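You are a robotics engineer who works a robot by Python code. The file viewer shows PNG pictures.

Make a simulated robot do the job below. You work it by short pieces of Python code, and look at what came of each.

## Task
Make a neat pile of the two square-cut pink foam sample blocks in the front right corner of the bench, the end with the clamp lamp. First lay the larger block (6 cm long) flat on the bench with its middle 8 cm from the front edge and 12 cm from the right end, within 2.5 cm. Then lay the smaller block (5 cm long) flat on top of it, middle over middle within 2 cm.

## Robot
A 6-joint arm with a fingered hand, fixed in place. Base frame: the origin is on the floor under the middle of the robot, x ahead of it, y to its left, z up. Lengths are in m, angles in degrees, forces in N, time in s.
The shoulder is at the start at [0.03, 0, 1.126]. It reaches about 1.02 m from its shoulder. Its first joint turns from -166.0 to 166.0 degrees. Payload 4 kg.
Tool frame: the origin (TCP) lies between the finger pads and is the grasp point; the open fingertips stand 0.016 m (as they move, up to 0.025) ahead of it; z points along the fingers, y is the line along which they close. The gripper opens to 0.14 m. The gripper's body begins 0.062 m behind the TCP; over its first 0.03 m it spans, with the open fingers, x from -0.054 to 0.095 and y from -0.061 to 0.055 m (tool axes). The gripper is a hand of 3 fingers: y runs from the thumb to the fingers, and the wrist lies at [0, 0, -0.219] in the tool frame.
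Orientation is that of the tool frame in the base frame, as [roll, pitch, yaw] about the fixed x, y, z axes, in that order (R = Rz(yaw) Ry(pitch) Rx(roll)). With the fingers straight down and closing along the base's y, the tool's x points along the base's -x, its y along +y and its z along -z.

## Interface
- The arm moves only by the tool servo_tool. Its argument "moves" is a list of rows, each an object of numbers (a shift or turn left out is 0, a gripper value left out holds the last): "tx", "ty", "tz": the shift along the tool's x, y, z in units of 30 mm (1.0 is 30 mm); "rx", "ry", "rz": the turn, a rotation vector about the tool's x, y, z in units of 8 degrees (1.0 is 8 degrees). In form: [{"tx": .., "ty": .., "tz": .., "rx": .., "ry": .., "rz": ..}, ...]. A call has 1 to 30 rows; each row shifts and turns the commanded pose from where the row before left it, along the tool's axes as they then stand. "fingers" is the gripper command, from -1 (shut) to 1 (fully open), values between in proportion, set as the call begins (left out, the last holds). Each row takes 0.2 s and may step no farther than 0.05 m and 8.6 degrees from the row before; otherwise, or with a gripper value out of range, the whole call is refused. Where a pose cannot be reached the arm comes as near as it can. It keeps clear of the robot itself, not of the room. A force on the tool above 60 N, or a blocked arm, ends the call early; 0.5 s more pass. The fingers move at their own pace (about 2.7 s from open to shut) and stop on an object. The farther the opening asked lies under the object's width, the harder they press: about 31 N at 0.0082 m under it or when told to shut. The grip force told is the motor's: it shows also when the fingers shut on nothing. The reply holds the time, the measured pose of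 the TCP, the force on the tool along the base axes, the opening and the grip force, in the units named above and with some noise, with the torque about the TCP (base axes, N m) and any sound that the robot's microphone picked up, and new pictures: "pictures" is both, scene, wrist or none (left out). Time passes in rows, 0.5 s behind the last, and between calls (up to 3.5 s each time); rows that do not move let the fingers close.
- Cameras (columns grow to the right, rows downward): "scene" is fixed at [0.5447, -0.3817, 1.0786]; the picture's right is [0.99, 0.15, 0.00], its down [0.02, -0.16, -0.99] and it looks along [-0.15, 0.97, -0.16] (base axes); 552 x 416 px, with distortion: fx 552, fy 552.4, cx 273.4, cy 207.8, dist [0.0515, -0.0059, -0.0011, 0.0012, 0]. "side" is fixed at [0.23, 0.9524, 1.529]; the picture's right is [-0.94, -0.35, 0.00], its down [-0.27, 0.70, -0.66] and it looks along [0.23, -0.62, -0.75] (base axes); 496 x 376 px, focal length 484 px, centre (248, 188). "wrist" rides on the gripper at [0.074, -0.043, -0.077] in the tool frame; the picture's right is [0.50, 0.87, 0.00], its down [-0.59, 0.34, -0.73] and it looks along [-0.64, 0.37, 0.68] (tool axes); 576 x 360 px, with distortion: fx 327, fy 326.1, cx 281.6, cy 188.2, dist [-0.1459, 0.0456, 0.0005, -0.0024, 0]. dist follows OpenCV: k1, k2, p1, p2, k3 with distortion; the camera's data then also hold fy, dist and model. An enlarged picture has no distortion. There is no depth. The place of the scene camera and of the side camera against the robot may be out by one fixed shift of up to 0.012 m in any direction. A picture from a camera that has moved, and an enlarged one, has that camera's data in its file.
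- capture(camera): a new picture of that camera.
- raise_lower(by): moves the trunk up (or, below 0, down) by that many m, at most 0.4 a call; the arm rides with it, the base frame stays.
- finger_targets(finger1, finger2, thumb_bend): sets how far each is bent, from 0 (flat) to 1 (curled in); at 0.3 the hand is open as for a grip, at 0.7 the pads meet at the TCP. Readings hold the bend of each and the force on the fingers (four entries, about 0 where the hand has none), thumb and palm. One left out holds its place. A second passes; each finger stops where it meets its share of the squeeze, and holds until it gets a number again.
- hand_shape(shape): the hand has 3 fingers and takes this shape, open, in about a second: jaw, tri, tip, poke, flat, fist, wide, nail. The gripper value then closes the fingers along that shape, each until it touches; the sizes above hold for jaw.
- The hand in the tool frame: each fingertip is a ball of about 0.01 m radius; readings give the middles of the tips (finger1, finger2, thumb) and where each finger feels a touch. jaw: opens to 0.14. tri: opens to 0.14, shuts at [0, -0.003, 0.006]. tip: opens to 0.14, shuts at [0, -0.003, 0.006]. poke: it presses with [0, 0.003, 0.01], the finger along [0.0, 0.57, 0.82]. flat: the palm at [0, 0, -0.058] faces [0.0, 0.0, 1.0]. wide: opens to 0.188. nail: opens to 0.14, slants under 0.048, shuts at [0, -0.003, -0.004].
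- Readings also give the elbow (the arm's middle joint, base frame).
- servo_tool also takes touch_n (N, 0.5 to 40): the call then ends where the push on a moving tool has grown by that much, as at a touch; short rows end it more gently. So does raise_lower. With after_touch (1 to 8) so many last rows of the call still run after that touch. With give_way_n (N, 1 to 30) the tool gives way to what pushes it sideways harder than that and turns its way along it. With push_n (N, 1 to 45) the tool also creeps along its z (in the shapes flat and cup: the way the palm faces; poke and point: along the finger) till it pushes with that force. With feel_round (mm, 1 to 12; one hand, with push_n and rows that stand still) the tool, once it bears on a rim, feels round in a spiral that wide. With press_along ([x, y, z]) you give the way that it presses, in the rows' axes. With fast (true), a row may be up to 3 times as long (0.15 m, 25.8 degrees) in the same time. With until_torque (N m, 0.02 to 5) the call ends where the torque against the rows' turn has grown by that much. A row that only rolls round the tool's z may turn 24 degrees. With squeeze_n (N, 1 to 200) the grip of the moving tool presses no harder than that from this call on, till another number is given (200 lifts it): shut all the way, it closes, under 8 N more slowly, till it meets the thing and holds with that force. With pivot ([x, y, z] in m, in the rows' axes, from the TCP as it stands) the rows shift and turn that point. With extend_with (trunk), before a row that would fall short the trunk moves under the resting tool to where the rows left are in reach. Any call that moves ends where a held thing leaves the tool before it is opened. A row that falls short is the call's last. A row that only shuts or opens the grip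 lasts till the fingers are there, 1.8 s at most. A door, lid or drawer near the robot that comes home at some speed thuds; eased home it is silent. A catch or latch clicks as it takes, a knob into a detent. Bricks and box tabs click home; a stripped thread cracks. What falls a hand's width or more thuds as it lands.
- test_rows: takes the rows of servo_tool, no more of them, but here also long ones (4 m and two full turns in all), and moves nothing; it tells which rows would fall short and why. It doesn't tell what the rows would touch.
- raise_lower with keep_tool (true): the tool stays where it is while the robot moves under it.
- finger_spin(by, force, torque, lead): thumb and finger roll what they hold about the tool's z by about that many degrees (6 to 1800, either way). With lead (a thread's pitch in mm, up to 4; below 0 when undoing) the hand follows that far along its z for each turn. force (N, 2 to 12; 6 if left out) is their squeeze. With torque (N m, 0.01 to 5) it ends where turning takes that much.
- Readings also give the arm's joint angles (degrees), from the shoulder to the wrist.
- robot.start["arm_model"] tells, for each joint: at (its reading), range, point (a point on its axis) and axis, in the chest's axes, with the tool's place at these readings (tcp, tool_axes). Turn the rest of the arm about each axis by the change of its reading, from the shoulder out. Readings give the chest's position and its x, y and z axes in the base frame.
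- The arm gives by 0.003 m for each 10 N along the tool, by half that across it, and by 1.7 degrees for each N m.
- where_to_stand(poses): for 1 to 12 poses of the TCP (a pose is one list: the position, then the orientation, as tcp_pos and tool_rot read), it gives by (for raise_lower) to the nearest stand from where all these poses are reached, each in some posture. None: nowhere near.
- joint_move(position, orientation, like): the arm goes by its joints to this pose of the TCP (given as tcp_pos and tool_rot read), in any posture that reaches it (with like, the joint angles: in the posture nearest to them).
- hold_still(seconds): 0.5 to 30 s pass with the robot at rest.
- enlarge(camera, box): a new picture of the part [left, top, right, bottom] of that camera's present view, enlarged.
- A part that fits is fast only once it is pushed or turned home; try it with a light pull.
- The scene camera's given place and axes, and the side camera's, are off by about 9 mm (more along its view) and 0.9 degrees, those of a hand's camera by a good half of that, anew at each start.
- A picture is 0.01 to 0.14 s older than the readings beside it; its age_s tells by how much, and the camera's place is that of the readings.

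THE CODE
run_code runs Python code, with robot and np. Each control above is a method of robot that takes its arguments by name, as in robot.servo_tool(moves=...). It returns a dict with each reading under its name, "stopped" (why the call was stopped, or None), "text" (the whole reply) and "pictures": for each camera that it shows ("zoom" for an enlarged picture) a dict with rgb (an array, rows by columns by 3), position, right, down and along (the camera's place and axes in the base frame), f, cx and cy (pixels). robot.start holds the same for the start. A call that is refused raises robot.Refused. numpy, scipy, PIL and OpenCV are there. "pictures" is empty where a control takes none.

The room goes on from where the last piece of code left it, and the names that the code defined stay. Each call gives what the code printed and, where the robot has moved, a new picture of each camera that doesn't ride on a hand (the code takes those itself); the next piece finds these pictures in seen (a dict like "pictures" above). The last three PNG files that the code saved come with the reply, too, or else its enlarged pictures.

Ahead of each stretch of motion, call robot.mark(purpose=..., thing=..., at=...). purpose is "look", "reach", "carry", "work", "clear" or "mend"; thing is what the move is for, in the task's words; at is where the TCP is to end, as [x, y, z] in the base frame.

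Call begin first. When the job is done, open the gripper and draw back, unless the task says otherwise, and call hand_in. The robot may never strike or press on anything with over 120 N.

Request:
begin()

```text
The code runs in /workdir/runs/start0.
time: 0.0
tcp_pos: [0.186, 0.3446, 1.0183]
tool_rot: [179.8, 0.0, 180.0]
wrist_force: [0.0, -0.1, 0.4]
torque: [0.0, 0.03, 0.04]
gripper_width: 0.1402
grasp_force: 0.1
shape: jaw
bend: [0.3, 0.3, 0.3]
finger forces: [0.0, 0.0, 0.0, 0.1, 0.0, 0.0]
fingertips: [[0.0693, 0.0398, 0.0052], [-0.0693, 0.0405, 0.0051], [-0.0005, -0.0797, 0.0061]]
joint angles: [-65.5, 8.2, 0.0, 137.7, 0.0, 90.0, -24.5]
elbow: [0.0519, 0.0476, 1.4887]
trunk travel left (down, up): [-0.125, 0.465]
chest position: [-0.0001, 0.0007, 1.1249]
chest axes: [[1.0, 0.0004, -0.0001], [-0.0004, 1.0, -0.0002], [0.0001, 0.0002, 1.0]]
at 0 s; pictures: scene, side
```

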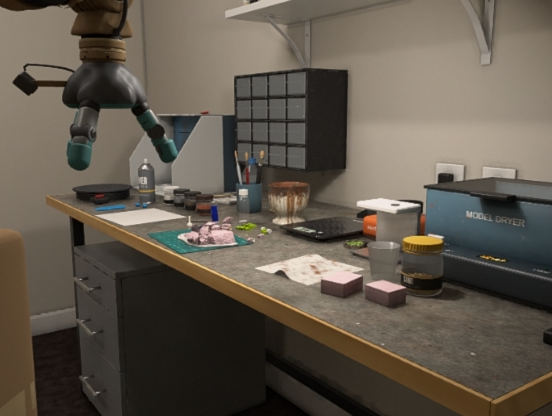

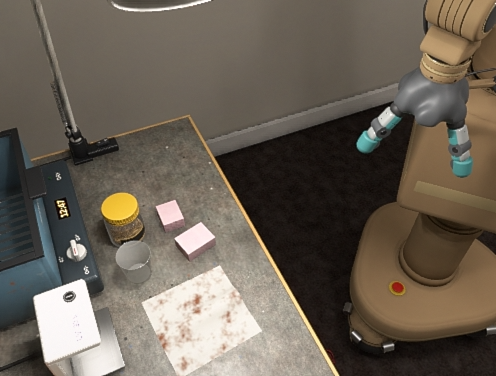

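```python
import numpy as np, cv2
from PIL import Image
print(robot.start.keys())
print(robot.start['arm_model'])
for k,p in robot.start['pictures'].items():
    print(k,{a:b for a,b in p.items() if a!='rgb'})
Z={}
Z['sc']=robot.enlarge(camera='scene',box=[305,255,425,325])['pictures']['zoom']
Z['si']=robot.enlarge(camera='side',box=[140,185,240,270])['pictures']['zoom']
w=robot.capture(camera='wrist')
print(w['text'])
Image.fromarray(w['pictures']['wrist']['rgb']).save('w.png')
for k in Z:
    print(k,Z[k]['rgb'].shape,{a:b for a,b in Z[k].items() if a!='rgb'})
    Image.fromarray(Z[k]['rgb']).save(k+'.png')
```

```text
dict_keys(['stopped', 'text', 'time', 'tcp_pos', 'tool_rot', 'wrist_force', 'torque', 'gripper_width', 'grasp_force', 'shape', 'bend', 'finger forces', 'fingertips', 'joint angles', 'elbow', 'trunk travel left (down, up)', 'chest position', 'chest axes', 'pictures', 'arm_model'])
{'at': [-65.54, 8.25, 0.0, 137.68, -0.01, 90.0, -24.49], 'range': [[-164.0, 164.0], [-52.0, 84.0], [0.0, 0.0], [28.0, 167.0], [-164.0, 164.0], [-115.0, 115.0], [-172.0, 172.0]], 'point': [[0.0299, -0.0002, -0.1654], [0.0299, -0.0002, 0.0002], [0.0364, 0.014, 0.1083], [0.0515, 0.0473, 0.3605], [0.1452, 0.2532, 0.1121], [0.1866, 0.3443, 0.1121], [0.1866, 0.3443, 0.0471]], 'axis': [[0.0001, 0.0002, -1.0], [0.0, 0.0, 0.0], [0.0, 0.0, 0.0], [0.0, 0.0, 0.0], [0.4141, 0.9102, 0.0002], [-0.9102, 0.4141, -0.0001], [0.0002, 0.0002, -1.0]], 'slides': [False, False, False, False, False, False, False], 'tcp': [0.1866, 0.3443, -0.1069], 'tool_axes': [[-1.0, -0.0004, -0.0002], [-0.0004, 1.0, 0.0002], [0.0002, 0.0002, -1.0]]}
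scene {'position': array([ 0.5447, -0.3817,  1.0786]), 'right': array([0.9884, 0.1517, 0.    ]), 'down': array([ 0.0249, -0.1622, -0.9864]), 'along': array([-0.1496,  0.975 , -0.1641]), 'f': 552.0, 'cx': 273.4, 'cy': 207.8, 'fy': 552.4, 'dist': array([ 0.0515, -0.0059, -0.0011,  0.0012,  0.    ]), 'model': 'radial', 'age_s': 0.032}
wrist {'position': array([0.112 , 0.3012, 1.0952]), 'right': array([-5.001e-01,  8.660e-01,  6.000e-04]), 'down': array([0.5882, 0.3391, 0.7342]), 'along': array([ 0.6356,  0.3675, -0.6789]), 'f': 327.0, 'cx': 281.6, 'cy': 188.2, 'fy': 326.1, 'dist': array([-0.1459,  0.0456,  0.0005, -0.0024,  0.    ]), 'model': 'radial', 'age_s': 0.045}
side {'position': array([0.23  , 0.9524, 1.529 ]), 'right': array([-0.9357, -0.3529,  0.    ]), 'down': array([-0.2651,  0.7029, -0.6601]), 'along': array([ 0.2329, -0.6176, -0.7512]), 'f': 484.5, 'cx': 248.0, 'cy': 188.0, 'age_s': 0.036}
taken
sc (417, 552, 3) {'position': array([ 0.5447, -0.3817,  1.0786]), 'right': array([0.9884, 0.1517, 0.    ]), 'down': array([ 0.0249, -0.1622, -0.9864]), 'along': array([-0.1496,  0.975 , -0.1641]), 'f': 2553.2, 'cx': -145.8, 'cy': -170.7, 'age_s': 0.032}
si (376, 496, 3) {'position': array([0.23  , 0.9524, 1.529 ]), 'right': array([-0.9357, -0.3529,  0.    ]), 'down': array([-0.2651,  0.7029, -0.6601]), 'along': array([ 0.2329, -0.6176, -0.7512]), 'f': 2143.4, 'cx': 504.6, 'cy': 13.3, 'age_s': 0.036}
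at 0 s; pictures: w.png, sc.png, si.png
```

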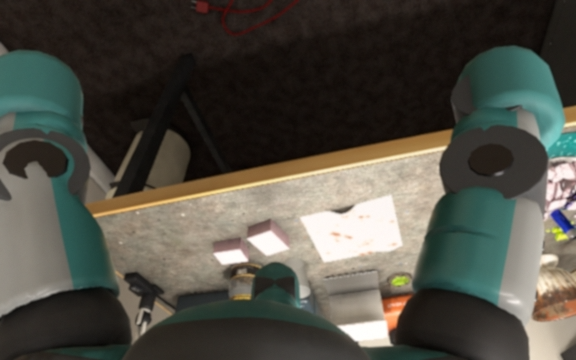

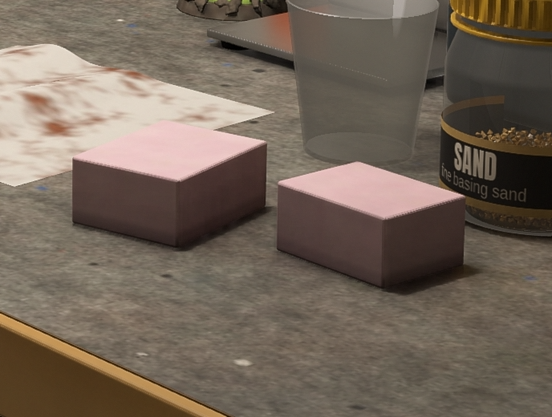

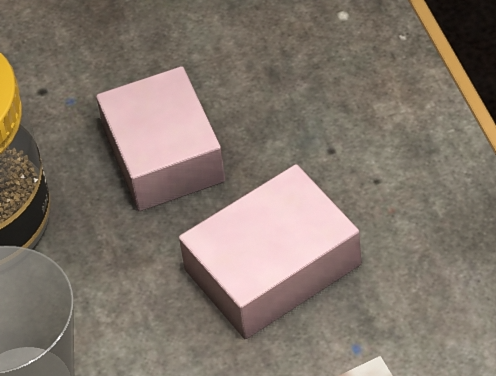

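```python
def ray(p,uv):
    u,v=uv
    if 'dist' in p and p.get('dist') is not None:
        K=np.array([[p['f'],0,p['cx']],[0,p.get('fy',p['f']),p['cy']],[0,0,1]])
        x,y=cv2.undistortPointsIter(np.array([[[u,v]]],float),K,np.array(p['dist']),None,None,(3,50,1e-9))[0,0]
    else:
        x=(u-p['cx'])/p['f']; y=(v-p['cy'])/p.get('fy',p['f'])
    d=x*np.array(p['right'])+y*np.array(p['down'])+np.array(p['along'])
    return np.array(p['position']),d/np.linalg.norm(d)
def tri(*rs):
    A=np.zeros((3,3));b=np.zeros(3)
    for o,d in rs:
        M=np.eye(3)-np.outer(d,d);A+=M;b+=M@o
    X=np.linalg.solve(A,b)
    return X,[round(float(np.linalg.norm(np.cross(X-o,d))),4) for o,d in rs]
def onz(p,uv,z):
    o,d=ray(p,uv);return o+d*(z-o[2])/d[2]
np.set_printoptions(precision=4,suppress=True)
Lsc=[(177,181),(72.5,158),(166,121),(266,141)];Lsi=[(296,165),(359,231),(241,307),(180,238)]
Ssc=[(383,219),(277.5,183),(358,162),(465,197)];Ssi=[(183,68),(221,148),(133,178),(97,95)]
for a,b in ((Lsc,Lsi),(Ssc,Ssi)):
    P=[]
    for u,v in zip(a,b):
        X,e=tri(ray(Z['sc'],u),ray(Z['si'],v));print(X,e);P.append(X)
    P=np.array(P);print('c',P.mean(0),[np.linalg.norm(P[i]-P[i-1]) for i in range(4)])
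Z['sc2']=robot.enlarge(camera='scene',box=[412,300,552,416])['pictures']['zoom']
Z['si2']=robot.enlarge(camera='side',box=[60,90,240,226])['pictures']['zoom']
Z['w2']=robot.enlarge(camera='wrist',box=[80,170,320,320])['pictures']['zoom']
for k in ['sc2','si2','w2']:
    print(k,Z[k]['rgb'].shape,{a:b for a,b in Z[k].items() if a!='rgb'})
    Image.fromarray(Z[k]['rgb']).save(k+'.png')
```

```text
[0.5158 0.4719 0.8116] [0.0108, 0.0108]
[0.4778 0.4945 0.8118] [0.0111, 0.0111]
[0.5084 0.5445 0.8118] [0.0121, 0.0121]
[0.5457 0.5223 0.8118] [0.0116, 0.0116]
c [0.5119 0.5083 0.8118] [np.float64(0.058604583419062016), np.float64(0.04422538833418802), np.float64(0.0585969670703561), np.float64(0.043434152262281416)]
[0.5843 0.4392 0.8111] [0.0106, 0.0106]
[0.5499 0.4739 0.8113] [0.0111, 0.0111]
[0.5779 0.5009 0.8114] [0.0114, 0.0114]
[0.6126 0.4656 0.8112] [0.0108, 0.0108]
c [0.5812 0.4699 0.8113] [np.float64(0.03873931058970034), np.float64(0.04890568521832333), np.float64(0.038866274673823115), np.float64(0.04946287770341994)]
sc2 (417, 552, 3) {'position': array([ 0.5447, -0.3817,  1.0786]), 'right': array([0.9884, 0.1517, 0.    ]), 'down': array([ 0.0249, -0.1622, -0.9864]), 'along': array([-0.1496,  0.975 , -0.1641]), 'f': 1999.8, 'cx': -449.6, 'cy': -329.7, 'age_s': 0.032}
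si2 (376, 496, 3) {'position': array([0.23  , 0.9524, 1.529 ]), 'right': array([-0.9357, -0.3529,  0.    ]), 'down': array([-0.2651,  0.7029, -0.6601]), 'along': array([ 0.2329, -0.6176, -0.7512]), 'f': 1335.2, 'cx': 518.0, 'cy': 270.7, 'age_s': 0.036}
w2 (358, 576, 3) {'position': array([0.112 , 0.3012, 1.0952]), 'right': array([-0.5001,  0.866 ,  0.0006]), 'down': array([0.5882, 0.3391, 0.7342]), 'along': array([ 0.6356,  0.3675, -0.6789]), 'f': 726.6, 'cx': 484.1, 'cy': 42.7, 'age_s': 0.045}
at 0 s; pictures: sc2.png, si2.png, w2.png
```

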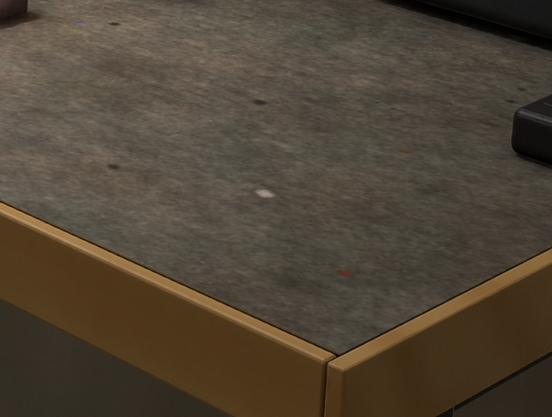

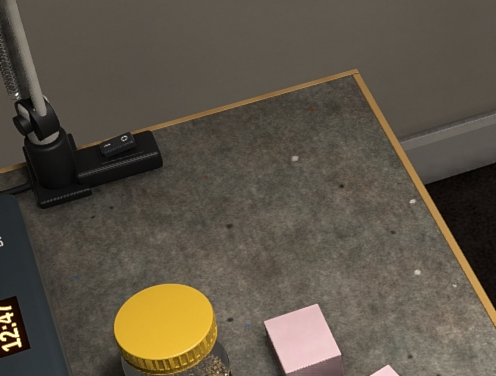

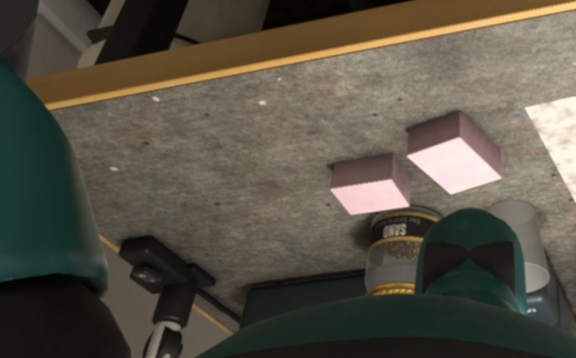

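```python
Z['w3']=robot.enlarge(camera='wrist',box=[200,208,300,272])['pictures']['zoom']
Z['sc3']=robot.enlarge(camera='scene',box=[50,70,190,180])['pictures']['zoom']
Z['si3']=robot.enlarge(camera='side',box=[345,75,495,190])['pictures']['zoom']
for k in ['w3','sc3','si3']:
    print(k,Z[k]['rgb'].shape,{a:b for a,b in Z[k].items() if a in('f','cx','cy')})
    im=Image.fromarray(Z[k]['rgb']);im=im.resize((im.width*2,im.height*2),Image.BICUBIC);im.save(k+'.png')
```

```text
w3 (358, 576, 3) {'f': 1785.6, 'cx': 463.1, 'cy': -108.5}
sc3 (417, 552, 3) {'f': 2102.5, 'cx': 856.7, 'cy': 521.8}
si3 (376, 496, 3) {'f': 1584.3, 'cx': -314.4, 'cy': 369.5}
at 0 s; pictures: w3.png, sc3.png, si3.png
```

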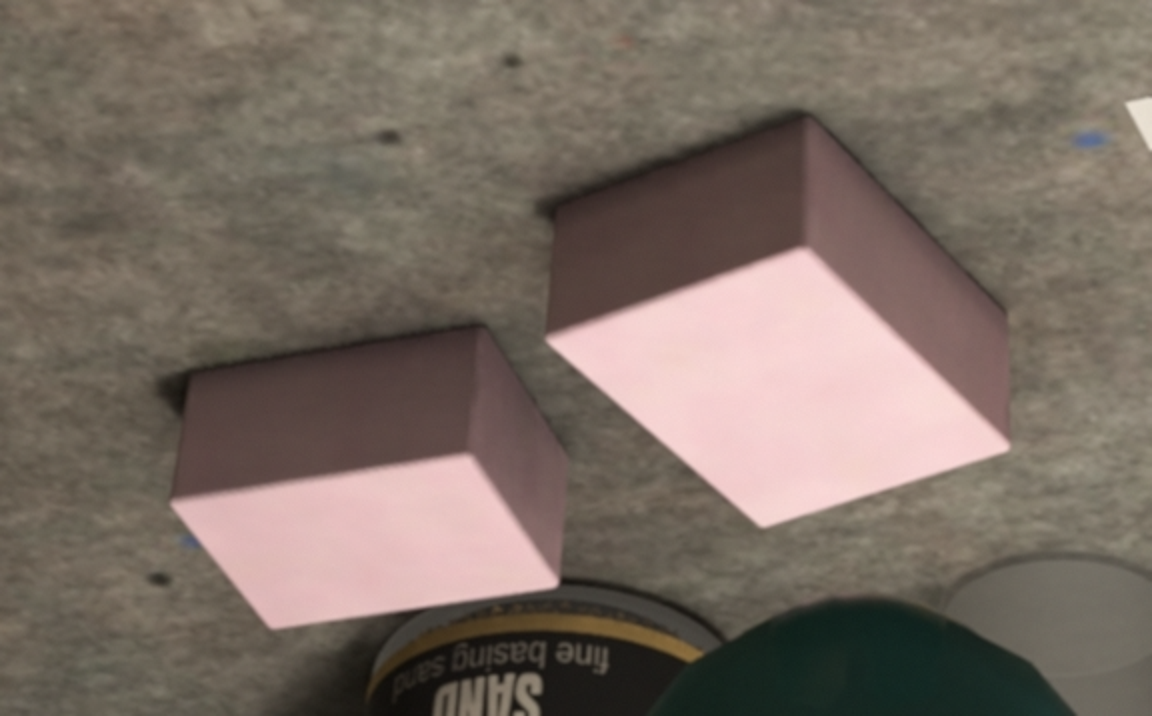

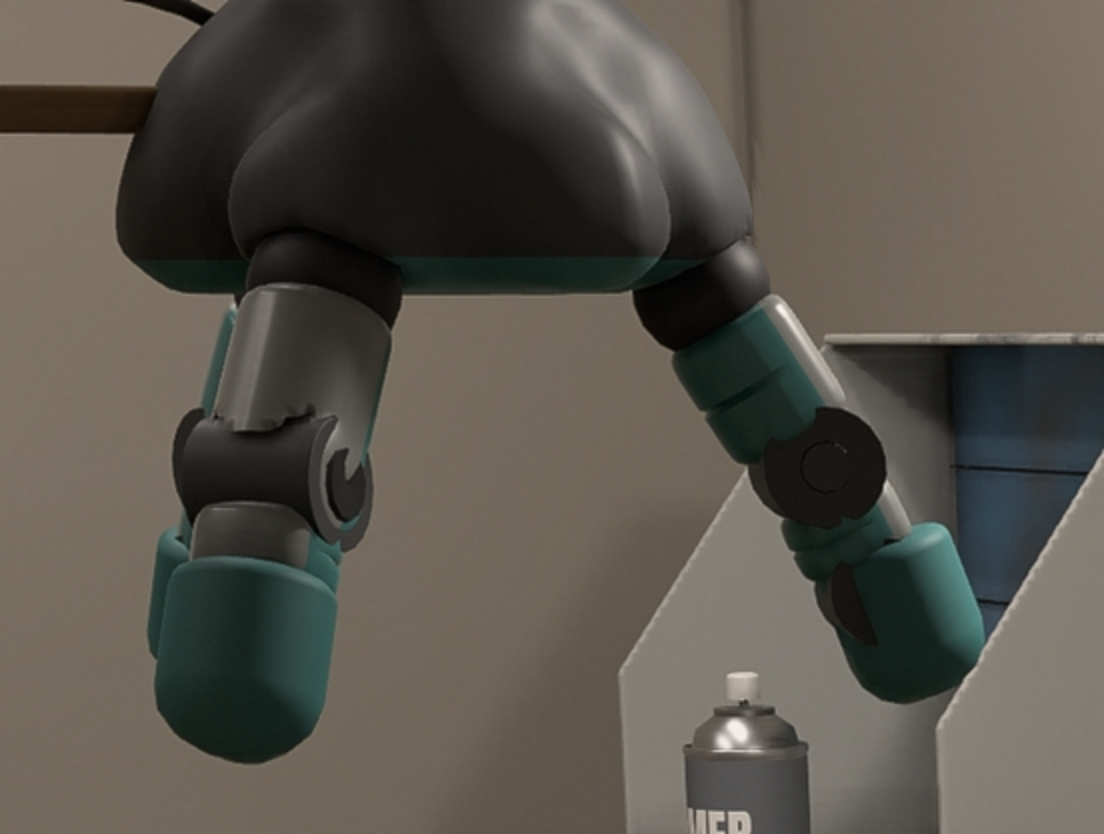

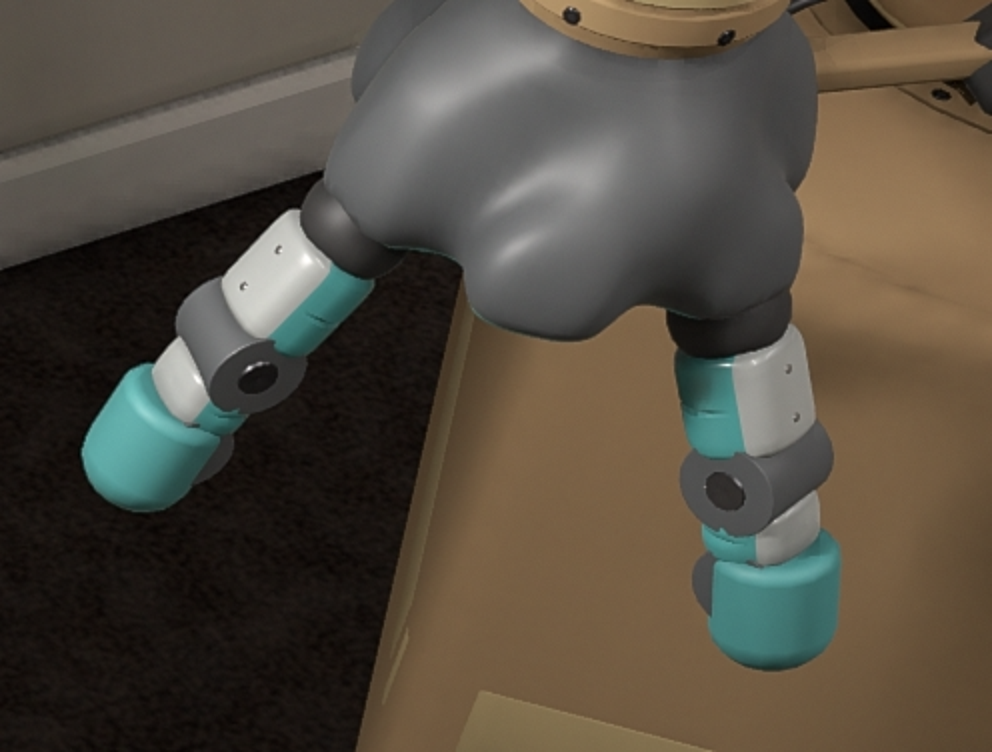

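```python
from scipy.optimize import least_squares
from scipy.spatial.transform import Rotation as Rot
def camof(k): return 'scene' if k.startswith('sc') else 'side' if k.startswith('si') else 'wrist'
h2=lambda u,v:((u+.5)/2-.5,(v+.5)/2-.5)
obs={
'Lt0':[('sc',(177,181)),('si',(296,165)),('w3',h2(546,340))],
'Lt1':[('sc',(72.5,158)),('si',(359,231)),('w3',h2(805,246))],
'Lt2':[('sc',(166,121)),('si',(241,307)),('w3',h2(1011,447))],
'Lt3':[('sc',(266,141)),('si',(180,238)),('w3',h2(763,528))],
'St0':[('sc',(383,219)),('si',(183,68)),('w3',h2(171,500))],
'St1':[('sc',(277.5,183)),('si',(221,148)),('w3',h2(470,453))],
'St2':[('sc',(358,162)),('si',(133,178)),('w3',h2(559,586))],
'St3':[('sc',(465,197)),('si',(97,95)),('w3',h2(273,630))],
'Lb0':[('sc',(177,247)),('w3',h2(556,208))],
'Lb1':[('sc',(73,223)),('si',(360,262)),('w3',h2(807,113))],
'Lb2':[('si',(245,338)),('w3',h2(1007,312))],
'Sb0':[('sc',(383,288)),('w3',h2(190,375))],
'Sb1':[('sc',(277,249)),('si',(224,181)),('w3',h2(481,325))],
'pw1':[('sc2',(264,193.5)),('si2',(295,158)),('w2',(114,169))],
'pred':[('sc2',(345,273)),('si2',(311,108))],
'pd1':[('sc2',(113,167)),('si2',(341,186)),('w2',(178,143))],
'pd2':[('sc2',(260,102)),('si2',(229,226)),('w2',(218,204))],
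'pw2':[('sc',(243,362)),('si',(343,16)),('w2',(262,102))],
'pw3':[('si2',(412,201)),('w2',(156,99))],
'pbl':[('sc',(41,188)),('si',(357,349)),('w3',h2(1090,140))],
'pcor':[('sc2',(333,354)),('si2',(355,73))],
}
def Rtool(rpy): return Rot.from_euler('xyz',rpy,degrees=True).as_matrix()
R0=Rtool(robot.start['tool_rot']);T0=np.array(robot.start['tcp_pos'])
ft=[T0+R0@np.array(f) for f in robot.start['fingertips']]
known=[(ft[2],'sc3',h2(243,700),8),(ft[1],'sc3',h2(915,645),8),(ft[0],'si3',h2(775,620),6),(ft[1],'si3',h2(135,462),6)]
names=list(obs);CI={'scene':0,'side':1,'wrist':2}
def adj(p,c6):
    q=dict(p);Rr=Rot.from_rotvec(c6[3:]).as_matrix()
    q['position']=np.array(p['position'])+c6[:3]
    for a in('right','down','along'):q[a]=Rr@np.array(p[a])
    return q
def proj(p,X):
    d=np.array(X)-p['position'];z=d@p['along'];x=d@p['right']/z;y=d@p['down']/z
    if p.get('dist') is not None:
        k1,k2,p1,p2,k3=p['dist'];r2=x*x+y*y;s=1+k1*r2+k2*r2**2+k3*r2**3
        x,y=x*s+2*p1*x*y+p2*(r2+2*x*x),y*s+p1*(r2+2*y*y)+2*p2*x*y
    return np.array([p['cx']+p['f']*x,p['cy']+p.get('fy',p['f'])*y])
def res(x):
    C=x[:18].reshape(3,6);sh=x[18:21];zt,hL,hS=x[21:24];P=dict(zip(names,x[24:].reshape(-1,3)))
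    r=[]
    for n in names:
        for k,uv in obs[n]: r+=list((proj(adj(Z[k],C[CI[camof(k)]]),P[n])-uv)/1.2)
        z=zt+(hL if n[:2]=='Lt' else hS if n[:2]=='St' else 0)
        r.append((P[n][2]-z)/0.0004)
    for X,k,uv,s in known: r+=list((proj(adj(Z[k],C[CI[camof(k)]]),X)-uv)/s)
    for i in(0,1): r+=list((C[i,:3]-sh)/0.006)+list(C[i,3:]/np.radians(0.55))
    r+=list(sh/0.006)+list(C[2,:3]/0.003)+list(C[2,3:]/np.radians(0.33))
    return np.array(r)
x0=np.r_[np.zeros(21),0.785,0.025,0.025,np.concatenate([tri(*[ray(Z[k],uv) for k,uv in obs[n]])[0] for n in names])]
s=least_squares(res,x0,x_scale=0.01);x=s.x
C=x[:18].reshape(3,6);print(C[:,:3],np.degrees(C[:,3:]),x[18:24],s.cost,np.abs(s.fun).max())
cov=np.linalg.inv(s.jac.T@s.jac);sd=np.sqrt(np.diag(cov));print('sd',sd[21:27])
P=dict(zip(names,x[24:].reshape(-1,3)))
for n in names:print(n,P[n])
for b in 'LS':
    Q=np.array([P[b+'t%d'%i] for i in range(4)]);print(b,Q.mean(0),[(round(np.linalg.norm(Q[i]-Q[i-1]),4),round(np.degrees(np.arctan2(*(Q[i]-Q[i-1])[1::-1])),1)) for i in range(4)])
for X,k,uv,s_ in known: print(k,proj(adj(Z[k],C[CI[camof(k)]]),X),uv)
```

```text
[[-0.0029 -0.0028  0.0005]
 [ 0.0033 -0.0123  0.0055]
 [-0.004   0.0017  0.0011]] [[-0.9126  0.1846  0.7072]
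 [ 0.9545  0.219   0.4898]
 [-0.517   0.1943 -0.1324]] [ 0.0002 -0.005   0.002   0.7762  0.0241  0.0243] 171.73430495542007 11.634621713278648
sd [0.0024 0.0004 0.0004 0.0024 0.0028 0.0024]
Lt0 [0.5119 0.4695 0.8005]
Lt1 [0.4736 0.4912 0.8002]
Lt2 [0.5036 0.5425 0.8   ]
Lt3 [0.5415 0.5208 0.8004]
St0 [0.5806 0.4386 0.8005]
St1 [0.5458 0.4728 0.8003]
St2 [0.5737 0.5008 0.8004]
St3 [0.6088 0.4666 0.8006]
Lb0 [0.5123 0.4692 0.7766]
Lb1 [0.4742 0.491  0.7761]
Lb2 [0.5033 0.5421 0.776 ]
Sb0 [0.5813 0.438  0.7768]
Sb1 [0.5466 0.4729 0.7763]
pw1 [0.677  0.2922 0.7766]
pred [0.6919 0.2374 0.7763]
pd1 [0.6285 0.3176 0.7744]
pd2 [0.6904 0.3771 0.7763]
pw2 [0.5365 0.3679 0.7763]
pw3 [0.571  0.3012 0.776 ]
pbl [0.4589 0.53   0.7759]
pcor [0.6774 0.1847 0.7764]
L [0.5077 0.506  0.8003] [(np.float64(0.0592), np.float64(-120.0)), (np.float64(0.0441), np.float64(150.6)), (np.float64(0.0595), np.float64(59.6)), (np.float64(0.0437), np.float64(-29.8))]
S [0.5772 0.4697 0.8004] [(np.float64(0.0397), np.float64(-135.1)), (np.float64(0.0488), np.float64(135.5)), (np.float64(0.0395), np.float64(45.2)), (np.float64(0.049), np.float64(-44.3))]
sc3 [124.4428 348.4607] (121.25, 349.75)
sc3 [448.8174 316.001 ] (457.25, 322.25)
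si3 [383.5081 310.9705] (387.25, 309.75)
si3 [ 74.7342 232.9289] (67.25, 230.75)
at 0 s; pictures: none, as the robot has not moved
```

```python
def report():
    for n in names:
        print(n,[(k,np.round(proj(adj(Z[k],C[CI[camof(k)]]),P[n])-uv,1).tolist()) for k,uv in obs[n]])
report()
```

```text
Lt0 [('sc', [1.0, 0.2]), ('si', [0.5, -0.6]), ('w3', [0.7, -0.7])]
Lt1 [('sc', [-0.4, 0.1]), ('si', [-0.1, 0.2]), ('w3', [-0.2, 0.4])]
Lt2 [('sc', [-2.4, -0.4]), ('si', [-1.7, 0.7]), ('w3', [-1.3, 0.7])]
Lt3 [('sc', [-0.3, 0.2]), ('si', [-0.8, -0.6]), ('w3', [0.4, -0.5])]
St0 [('sc', [0.8, 0.9]), ('si', [1.0, -1.8]), ('w3', [1.6, 0.2])]
St1 [('sc', [-0.2, 0.3]), ('si', [0.0, -0.6]), ('w3', [0.3, 0.5])]
St2 [('sc', [-0.7, -0.1]), ('si', [-0.8, -0.0]), ('w3', [-0.3, -0.0])]
St3 [('sc', [0.4, -0.2]), ('si', [-0.0, -0.3]), ('w3', [0.4, -0.8])]
Lb0 [('sc', [0.8, 0.4]), ('w3', [0.4, -1.0])]
Lb1 [('sc', [0.3, -0.2]), ('si', [0.7, 0.8]), ('w3', [-0.5, 0.3])]
Lb2 [('si', [1.0, 0.9]), ('w3', [-0.7, 1.2])]
Sb0 [('sc', [0.8, 0.9]), ('w3', [0.7, -1.3])]
Sb1 [('sc', [1.0, 0.7]), ('si', [1.0, -0.9]), ('w3', [1.1, -0.0])]
pw1 [('sc2', [0.5, 1.3]), ('si2', [1.2, -1.6]), ('w2', [3.0, -0.4])]
pred [('sc2', [-0.1, 0.4]), ('si2', [-0.3, 0.6])]
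pd1 [('sc2', [-2.1, -6.0]), ('si2', [-4.1, 9.4]), ('w2', [-14.0, 2.1])]
pd2 [('sc2', [0.3, 0.5]), ('si2', [0.8, -0.7]), ('w2', [1.5, 0.2])]
pw2 [('sc', [0.6, 1.0]), ('si', [1.1, -1.2]), ('w2', [2.7, 0.8])]
pw3 [('si2', [0.3, -2.1]), ('w2', [1.3, 0.1])]
pbl [('sc', [-0.2, -0.8]), ('si', [-0.3, -0.2]), ('w3', [-0.1, -0.2])]
pcor [('sc2', [-0.3, 0.5]), ('si2', [-0.9, 0.3])]
at 0 s; pictures: none, as the robot has not moved
```

```python
obs['pd1']=[('sc2',(113,167)),('si2',(341,186))]
def fit():
    global names,C,P,x,zt
    names=list(obs)
    x0=np.r_[np.zeros(21),0.785,0.025,0.025,np.concatenate([tri(*[ray(Z[k],uv) for k,uv in obs[n]])[0] for n in names])]
    s=least_squares(res,x0,x_scale=0.01,loss='soft_l1',f_scale=2);x=s.x
    C=x[:18].reshape(3,6);print(C[:,:3],np.degrees(C[:,3:]),x[18:24],s.cost,np.abs(s.fun).max())
    P=dict(zip(names,x[24:].reshape(-1,3)));zt=x[21]
    for b in 'LS':
        Q=np.array([P[b+'t%d'%i] for i in range(4)]);print(b,Q.mean(0),[(float(round(np.linalg.norm(Q[i]-Q[i-1]),4)),float(round(np.degrees(np.arctan2(*(Q[i]-Q[i-1])[1::-1])),1))) for i in range(4)])
fit();report()
A=lambda k:adj(Z[k],C[CI[camof(k)]])
Z['sc0']=robot.start['pictures']['scene'];Z['si0']=robot.start['pictures']['side'];Z['w0']=w['pictures']['wrist']
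# top-down views
def ortho(p,z,x0=0.35,x1=0.95,y0=0.1,y1=0.7,s=0.0007):
    xs=np.arange(x0,x1,s);ys=np.arange(y1,y0,-s)
    X,Y=np.meshgrid(xs,ys);d=np.stack([X,Y,np.full_like(X,z)],-1)-p['position']
    zz=d@p['along'];xx=d@p['right']/zz;yy=d@p['down']/zz
    if p.get('dist') is not None:
        k1,k2,p1,p2,k3=p['dist'];r2=xx*xx+yy*yy;ss=1+k1*r2+k2*r2**2
        xx,yy=xx*ss+2*p1*xx*yy+p2*(r2+2*xx*xx),yy*ss+p1*(r2+2*yy*yy)+2*p2*xx*yy
    im=cv2.remap(p['rgb'],(p['cx']+p['f']*xx).astype('f4'),(p['cy']+p.get('fy',p['f'])*yy).astype('f4'),cv2.INTER_CUBIC)
    for g in np.arange(0,1.2,0.1):
        u=int((g-x0)/s);v=int((y1-g)/s)
        cv2.line(im,(u,0),(u,im.shape[0]),(0,255,0),1);cv2.line(im,(0,v),(im.shape[1],v),(0,255,0),1)
        cv2.putText(im,'%.1f'%g,(u+2,12),0,0.4,(255,255,0));cv2.putText(im,'%.1f'%g,(2,v-2),0,0.4,(255,255,0))
    return im
Image.fromarray(ortho(A('si0'),zt)).save('o1.png')
Z['si4']=robot.enlarge(camera='side',box=[0,0,260,200])['pictures']['zoom']
Z['si5']=robot.enlarge(camera='side',box=[170,105,220,145])['pictures']['zoom']
Image.fromarray(Z['si4']['rgb']).save('si4.png');Image.fromarray(Z['si5']['rgb']).save('si5.png')
```

```text
[[-0.0003  0.0001 -0.0057]
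 [ 0.0065 -0.0052 -0.    ]
 [-0.0021  0.001   0.0003]] [[-0.3652  0.1945  1.0131]
 [ 0.2793  0.3035  0.2007]
 [-0.1181  0.1252 -0.08  ]] [ 0.002  -0.0017 -0.0019  0.7803  0.0239  0.0239] 15.416390975647863 1.8420001408682587
L [0.5058 0.5058 0.8042] [(0.0589, -119.9), (0.0438, 150.5), (0.0592, 59.8), (0.0434, -29.9)]
S [0.5749 0.4697 0.8042] [(0.0394, -135.0), (0.0485, 135.5), (0.0393, 45.3), (0.0487, -44.4)]
Lt0 [('sc', [0.7, -0.2]), ('si', [0.4, -0.3]), ('w3', [0.4, -0.5])]
Lt1 [('sc', [-0.2, -0.0]), ('si', [0.1, -0.2]), ('w3', [0.0, 0.4])]
Lt2 [('sc', [-1.8, 0.3]), ('si', [-1.2, -0.1]), ('w3', [-0.4, 0.5])]
Lt3 [('sc', [-0.1, 0.7]), ('si', [-0.6, -0.9]), ('w3', [0.7, -0.5])]
St0 [('sc', [0.1, 0.4]), ('si', [0.4, -0.5]), ('w3', [0.4, 0.5])]
St1 [('sc', [-0.5, 0.2]), ('si', [-0.1, -0.1]), ('w3', [-0.1, 0.6])]
St2 [('sc', [-0.8, 0.2]), ('si', [-0.9, 0.3]), ('w3', [-0.4, -0.0])]
St3 [('sc', [-0.0, -0.3]), ('si', [-0.4, 0.7]), ('w3', [-0.5, -0.6])]
Lb0 [('sc', [0.7, -0.0]), ('w3', [0.2, -0.9])]
Lb1 [('sc', [0.3, -0.5]), ('si', [0.6, 0.9]), ('w3', [-0.5, 0.1])]
Lb2 [('si', [0.8, 0.6]), ('w3', [-0.4, 0.9])]
Sb0 [('sc', [0.5, 0.2]), ('w3', [0.3, -0.8])]
Sb1 [('sc', [0.5, 0.3]), ('si', [0.5, -0.1]), ('w3', [0.4, 0.0])]
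pw1 [('sc2', [0.0, -0.3]), ('si2', [0.1, 0.2]), ('w2', [-0.4, 0.1])]
pred [('sc2', [0.1, 0.2]), ('si2', [0.1, 0.5])]
pd1 [('sc2', [0.3, -0.5]), ('si2', [0.7, -0.1])]
pd2 [('sc2', [-0.1, -0.2]), ('si2', [0.1, 0.4]), ('w2', [-0.6, 0.5])]
pw2 [('sc', [-0.3, -0.2]), ('si', [-0.1, -0.4]), ('w2', [0.0, 0.9])]
pw3 [('si2', [0.3, 0.3]), ('w2', [-0.2, 0.5])]
pbl [('sc', [0.5, -0.5]), ('si', [-0.0, -0.8]), ('w3', [0.5, -0.5])]
pcor [('sc2', [-0.2, 0.4]), ('si2', [-0.7, 0.2])]
at 0 s; pictures: o1.png, si4.png, si5.png
```

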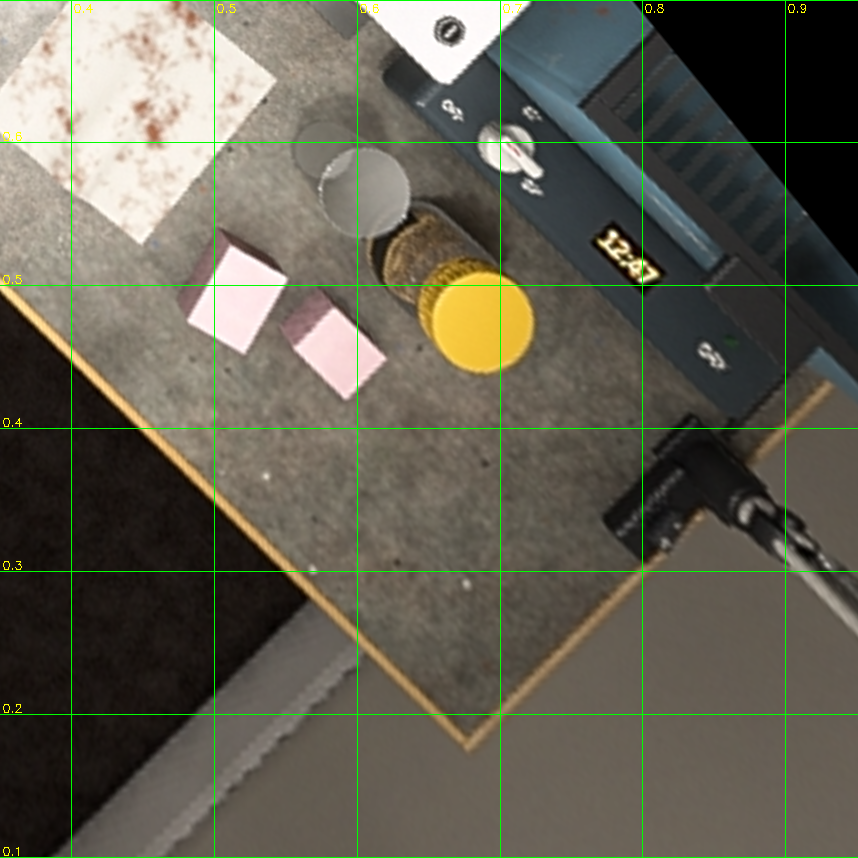

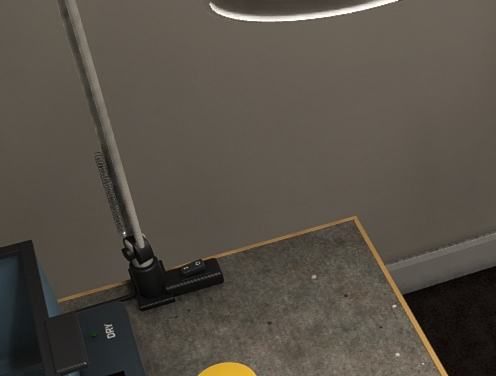

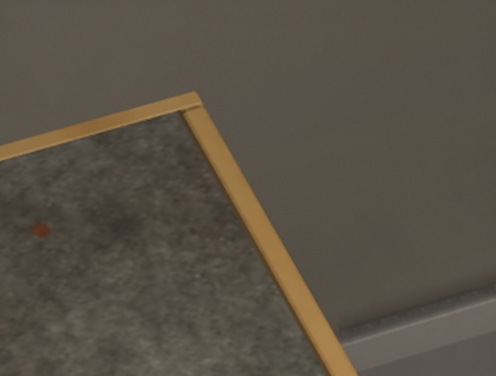

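```python
Z['si6']=robot.enlarge(camera='side',box=[100,0,220,40])['pictures']['zoom']
Z['sc6']=robot.enlarge(camera='scene',box=[220,0,552,120])['pictures']['zoom']
Z['sc7']=robot.enlarge(camera='scene',box=[340,190,470,305])['pictures']['zoom']
for k in ['si6','sc6','sc7']:
    print(k,Z[k]['rgb'].shape,{a:b for a,b in Z[k].items() if a in('f','cx','cy')})
    im=Image.fromarray(Z[k]['rgb']);im=im.resize((im.width*2,im.height*2),Image.BICUBIC);im.save(k+'.png')
```

```text
si6 (376, 496, 3) {'f': 2002.8, 'cx': 611.7, 'cy': 777.1}
sc6 (417, 552, 3) {'f': 930.0, 'cx': 89.8, 'cy': 352.0}
sc7 (417, 552, 3) {'f': 2008.2, 'cx': -200.0, 'cy': 64.5}
at 0 s; pictures: si6.png, sc6.png, sc7.png
```

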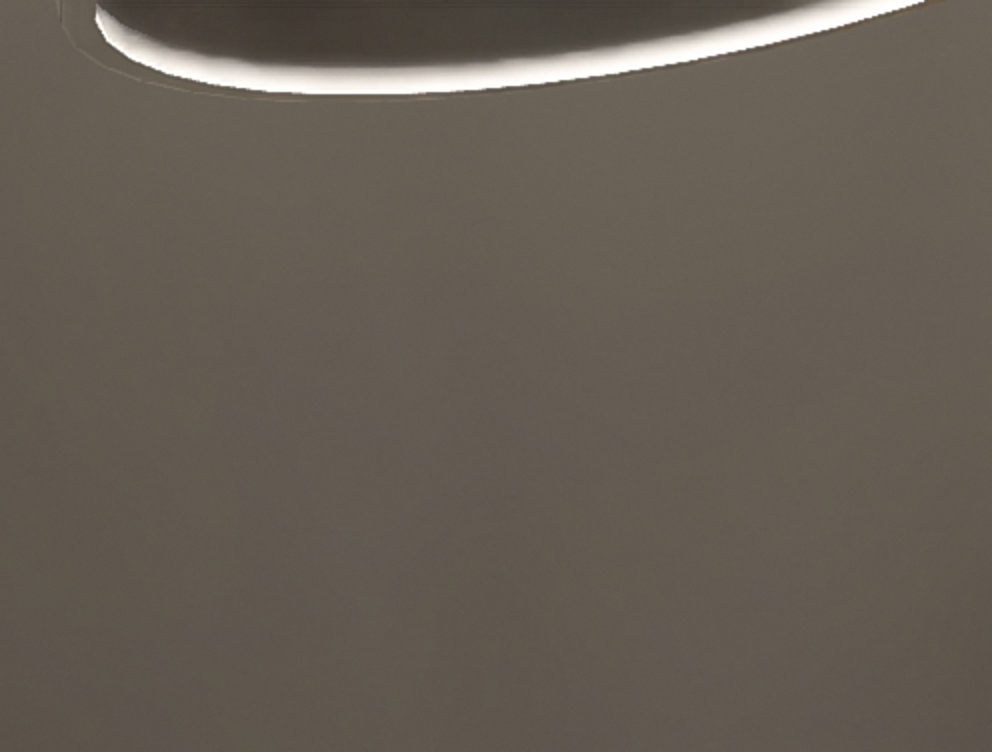

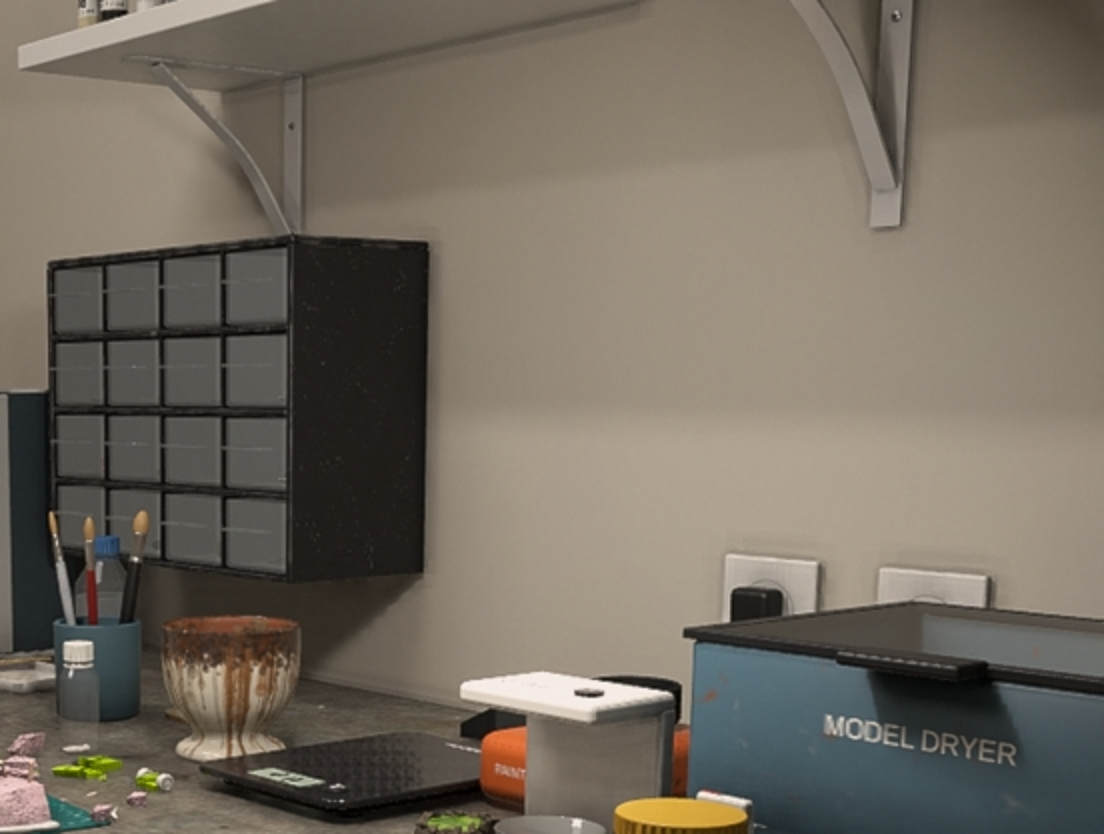

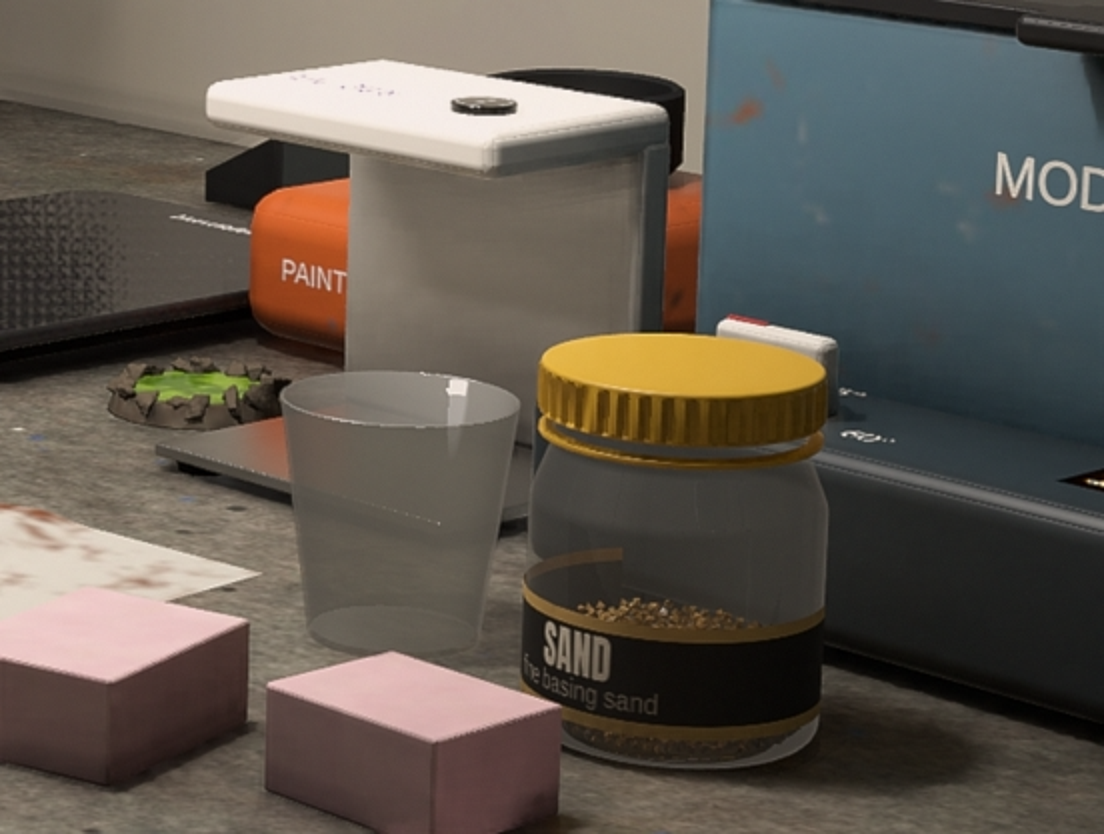

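```python
Z['si7']=robot.enlarge(camera='side',box=[85,185,185,290])['pictures']['zoom']
im=Image.fromarray(Z['si7']['rgb']);im=im.resize((im.width*2,im.height*2),Image.BICUBIC);im.save('si7.png')
print({a:b for a,b in Z['si7'].items() if a in('f','cx','cy')})
# edges
c=onz(A('si5'),(198,93),zt);print('corner outer',c,'inner',onz(A('si5'),(181,112),zt))
f1=onz(A('si5'),(358,375),zt);f2=onz(A('si0'),(339,375),zt);r1=onz(A('si5'),(0,147),zt);r2=onz(A('si4'),(58,299),zt)
print(f1,f2,r1,r2)
for q in(f1,f2,r1,r2):print(np.degrees(np.arctan2(*(q-c)[1::-1])))
for uv in[(0,201),(300,345)]:print('scene front inner',onz(A('sc2'),uv,zt))
for uv in[(551,249),(340,354)]:print('scene right inner',onz(A('sc2'),uv,zt))
print('far front',onz(A('sc0'),(46,197),zt))
```

```text
{'f': 1735.1, 'cx': 652.6, 'cy': 10.7}
corner outer [0.6746 0.1761 0.7803] inner [0.6755 0.1842 0.7803]
[0.5959 0.2543 0.7803] [0.2001 0.6442 0.7803] [0.7115 0.2121 0.7803] [0.9312 0.4303 0.7803]
135.1825882661047
135.39177308093446
44.30069083913761
44.72254449760429
scene front inner [0.5855 0.2713 0.7803]
scene front inner [0.6666 0.1862 0.7803]
scene right inner [0.7575 0.2631 0.7803]
scene right inner [0.6769 0.1827 0.7803]
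far front [-0.5766  1.3955  0.7803]
at 0 s; pictures: si7.png
```

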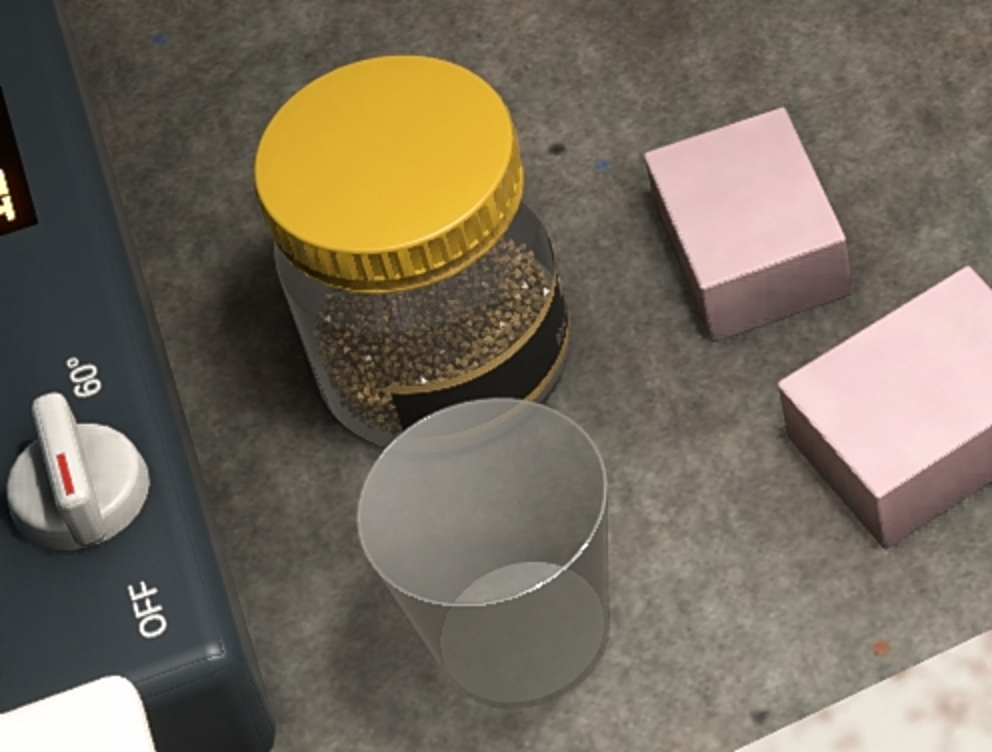

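```python
J,e=tri(ray(A('sc7'),h2(683,366)),ray(A('si7'),h2(386,153)));print('jar lid',J,e, 'r',(828-538)/4/2008.2*((J-A('sc7')['position'])@A('sc7')['along']))
Cu,e=tri(ray(A('sc7'),h2(400,399)),ray(A('si7'),h2(482,501)));print('cup rim',Cu,e,'r',(521-279)/4/2008.2*((Cu-A('sc7')['position'])@A('sc7')['along']))
ang=np.radians(135.2);ef=np.array([np.cos(ang),np.sin(ang),0]);er=np.array([np.sin(ang),-np.cos(ang),0])
corner=np.array([0.675,0.178,zt])
TGT=corner+0.12*ef+0.08*er;print('target',TGT)
Lc=np.mean([P['Lt%d'%i] for i in range(4)],0);Sc=np.mean([P['St%d'%i] for i in range(4)],0)
print(np.linalg.norm((J-Sc)[:2]),np.degrees(np.arctan2(*(J-Sc)[1::-1])),np.linalg.norm((Cu-Lc)[:2]))
print(robot.where_to_stand(poses=[[0.506,0.506,0.809,180,0,150],[0.506,0.506,0.88,180,0,150],[*TGT[:2],0.809,180,0,-135],[0.575,0.47,0.809,180,0,-135],[0.575,0.47,0.89,180,0,-135]])['text'])
```

```text
jar lid [0.6345 0.5293 0.8657] [0.0001, 0.0001] r 0.0326619187010855
cup rim [0.5745 0.5963 0.8399] [0.0001, 0.0001] r 0.02965037279953124
target [0.6462 0.3193 0.7803]
0.0843364036775624 44.993469764244466 0.11364925993986287
by: 0.0
at 0 s; pictures: scene, side
```

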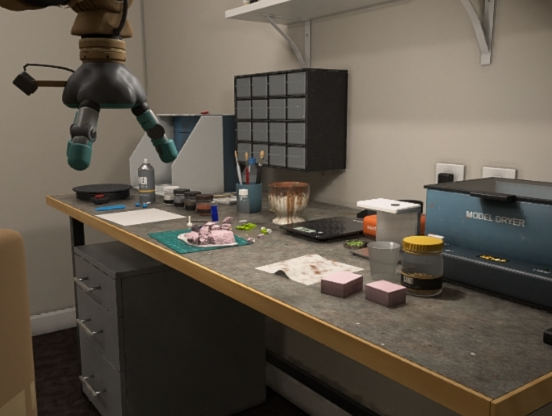

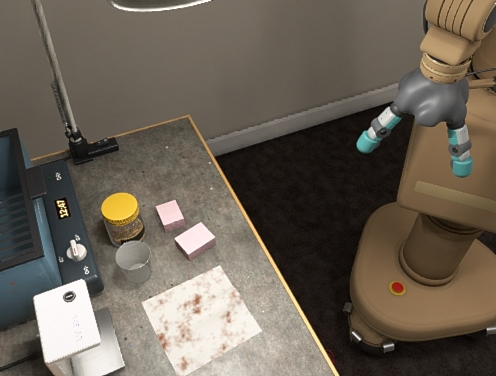

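```python
def Rdown(psi): return Rtool([180,0,psi])
cur={'p':np.array(robot.start['tcp_pos'],float),'R':Rtool(robot.start['tool_rot'])}
def rows_from(poses,p=None,R=None):
    p=cur['p'] if p is None else p;R=cur['R'] if R is None else R
    out=[]
    for q,Q in poses:
        t=R.T@(np.array(q)-p)/0.03;r=np.degrees(Rot.from_matrix(R.T@Q).as_rotvec())/8
        out.append(dict(zip(['tx','ty','tz','rx','ry','rz'],[float(round(v,5)) for v in (*t,*r)])))
        p,R=np.array(q),Q
    return out
def curve(ctrl,R1,n,r0=0,r1=1):
    from math import comb
    pts=np.array([cur['p']]+[np.array(c,float) for c in ctrl]);m=len(pts)-1
    u=np.linspace(0,1,400);B=sum(comb(m,i)*(u**i*(1-u)**(m-i))[:,None]*pts[i] for i in range(m+1))
    L=np.r_[0,np.cumsum(np.linalg.norm(np.diff(B,axis=0),axis=1))];L/=max(L[-1],1e-9)
    rv=Rot.from_matrix(cur['R'].T@R1).as_rotvec();out=[]
    for k in range(1,n+1):
        t=k/n;s=0.25*t+0.75*(3*t*t-2*t**3)
        q=np.array([np.interp(s,L,B[:,j]) for j in range(3)])
        a=np.clip((t-r0)/(r1-r0),0,1);a=0.6*a+0.4*(3*a*a-2*a**3)
        out.append((q,cur['R']@Rot.from_rotvec(rv*a).as_matrix()))
    return out
def brief(r):
    for k in ['stopped','time','tcp_pos','tool_rot','wrist_force','gripper_width','grasp_force','bend','finger forces','fingertips','joint angles','elbow']:print(k,r.get(k))
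def go(poses,**kw):
    r=robot.servo_tool(moves=rows_from(poses),**kw)
    if r['stopped'] is None: cur['p'],cur['R']=np.array(poses[-1][0]),poses[-1][1]
    else: cur['p'],cur['R']=np.array(r['tcp_pos']),Rtool(r['tool_rot'])
    print(r['text']);return r
hov=np.array([0.5058,0.5058,0.862])
path=curve([[0.33,0.417,0.90],[0.47,0.488,0.90],hov],Rdown(150),14,0,0.9)
print(np.array([q for q,_ in path]))
t=robot.test_rows(moves=rows_from(path));print(t['text'])
```

```text
[[0.1942 0.3487 1.0117]
 [0.2083 0.3558 1.0009]
 [0.2275 0.3655 0.9872]
 [0.2512 0.3774 0.9719]
 [0.2787 0.3913 0.9561]
 [0.3089 0.4065 0.9409]
 [0.3409 0.4226 0.9269]
 [0.3733 0.439  0.9146]
 [0.4051 0.4551 0.9039]
 [0.4347 0.47   0.8945]
 [0.461  0.4833 0.8858]
 [0.4825 0.4941 0.8773]
 [0.4977 0.5018 0.8688]
 [0.5058 0.5058 0.862 ]]
would fall short: row 3, 4, 5, 6, 7, 8, 9, 10, 11, 12, 13, 14 (row 3: the arm would meet the robot's body; short by 0.011 m and 1.0 degrees; another posture of the arm reaches the last pose; with extend_with the robot looks for a place from which the rows are in reach)
fingertips at the last pose, as now bent (base frame): [[0.467, 0.574, 0.855], [0.586, 0.505, 0.855], [0.466, 0.436, 0.856]]
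at 0 s; pictures: scene, side
```

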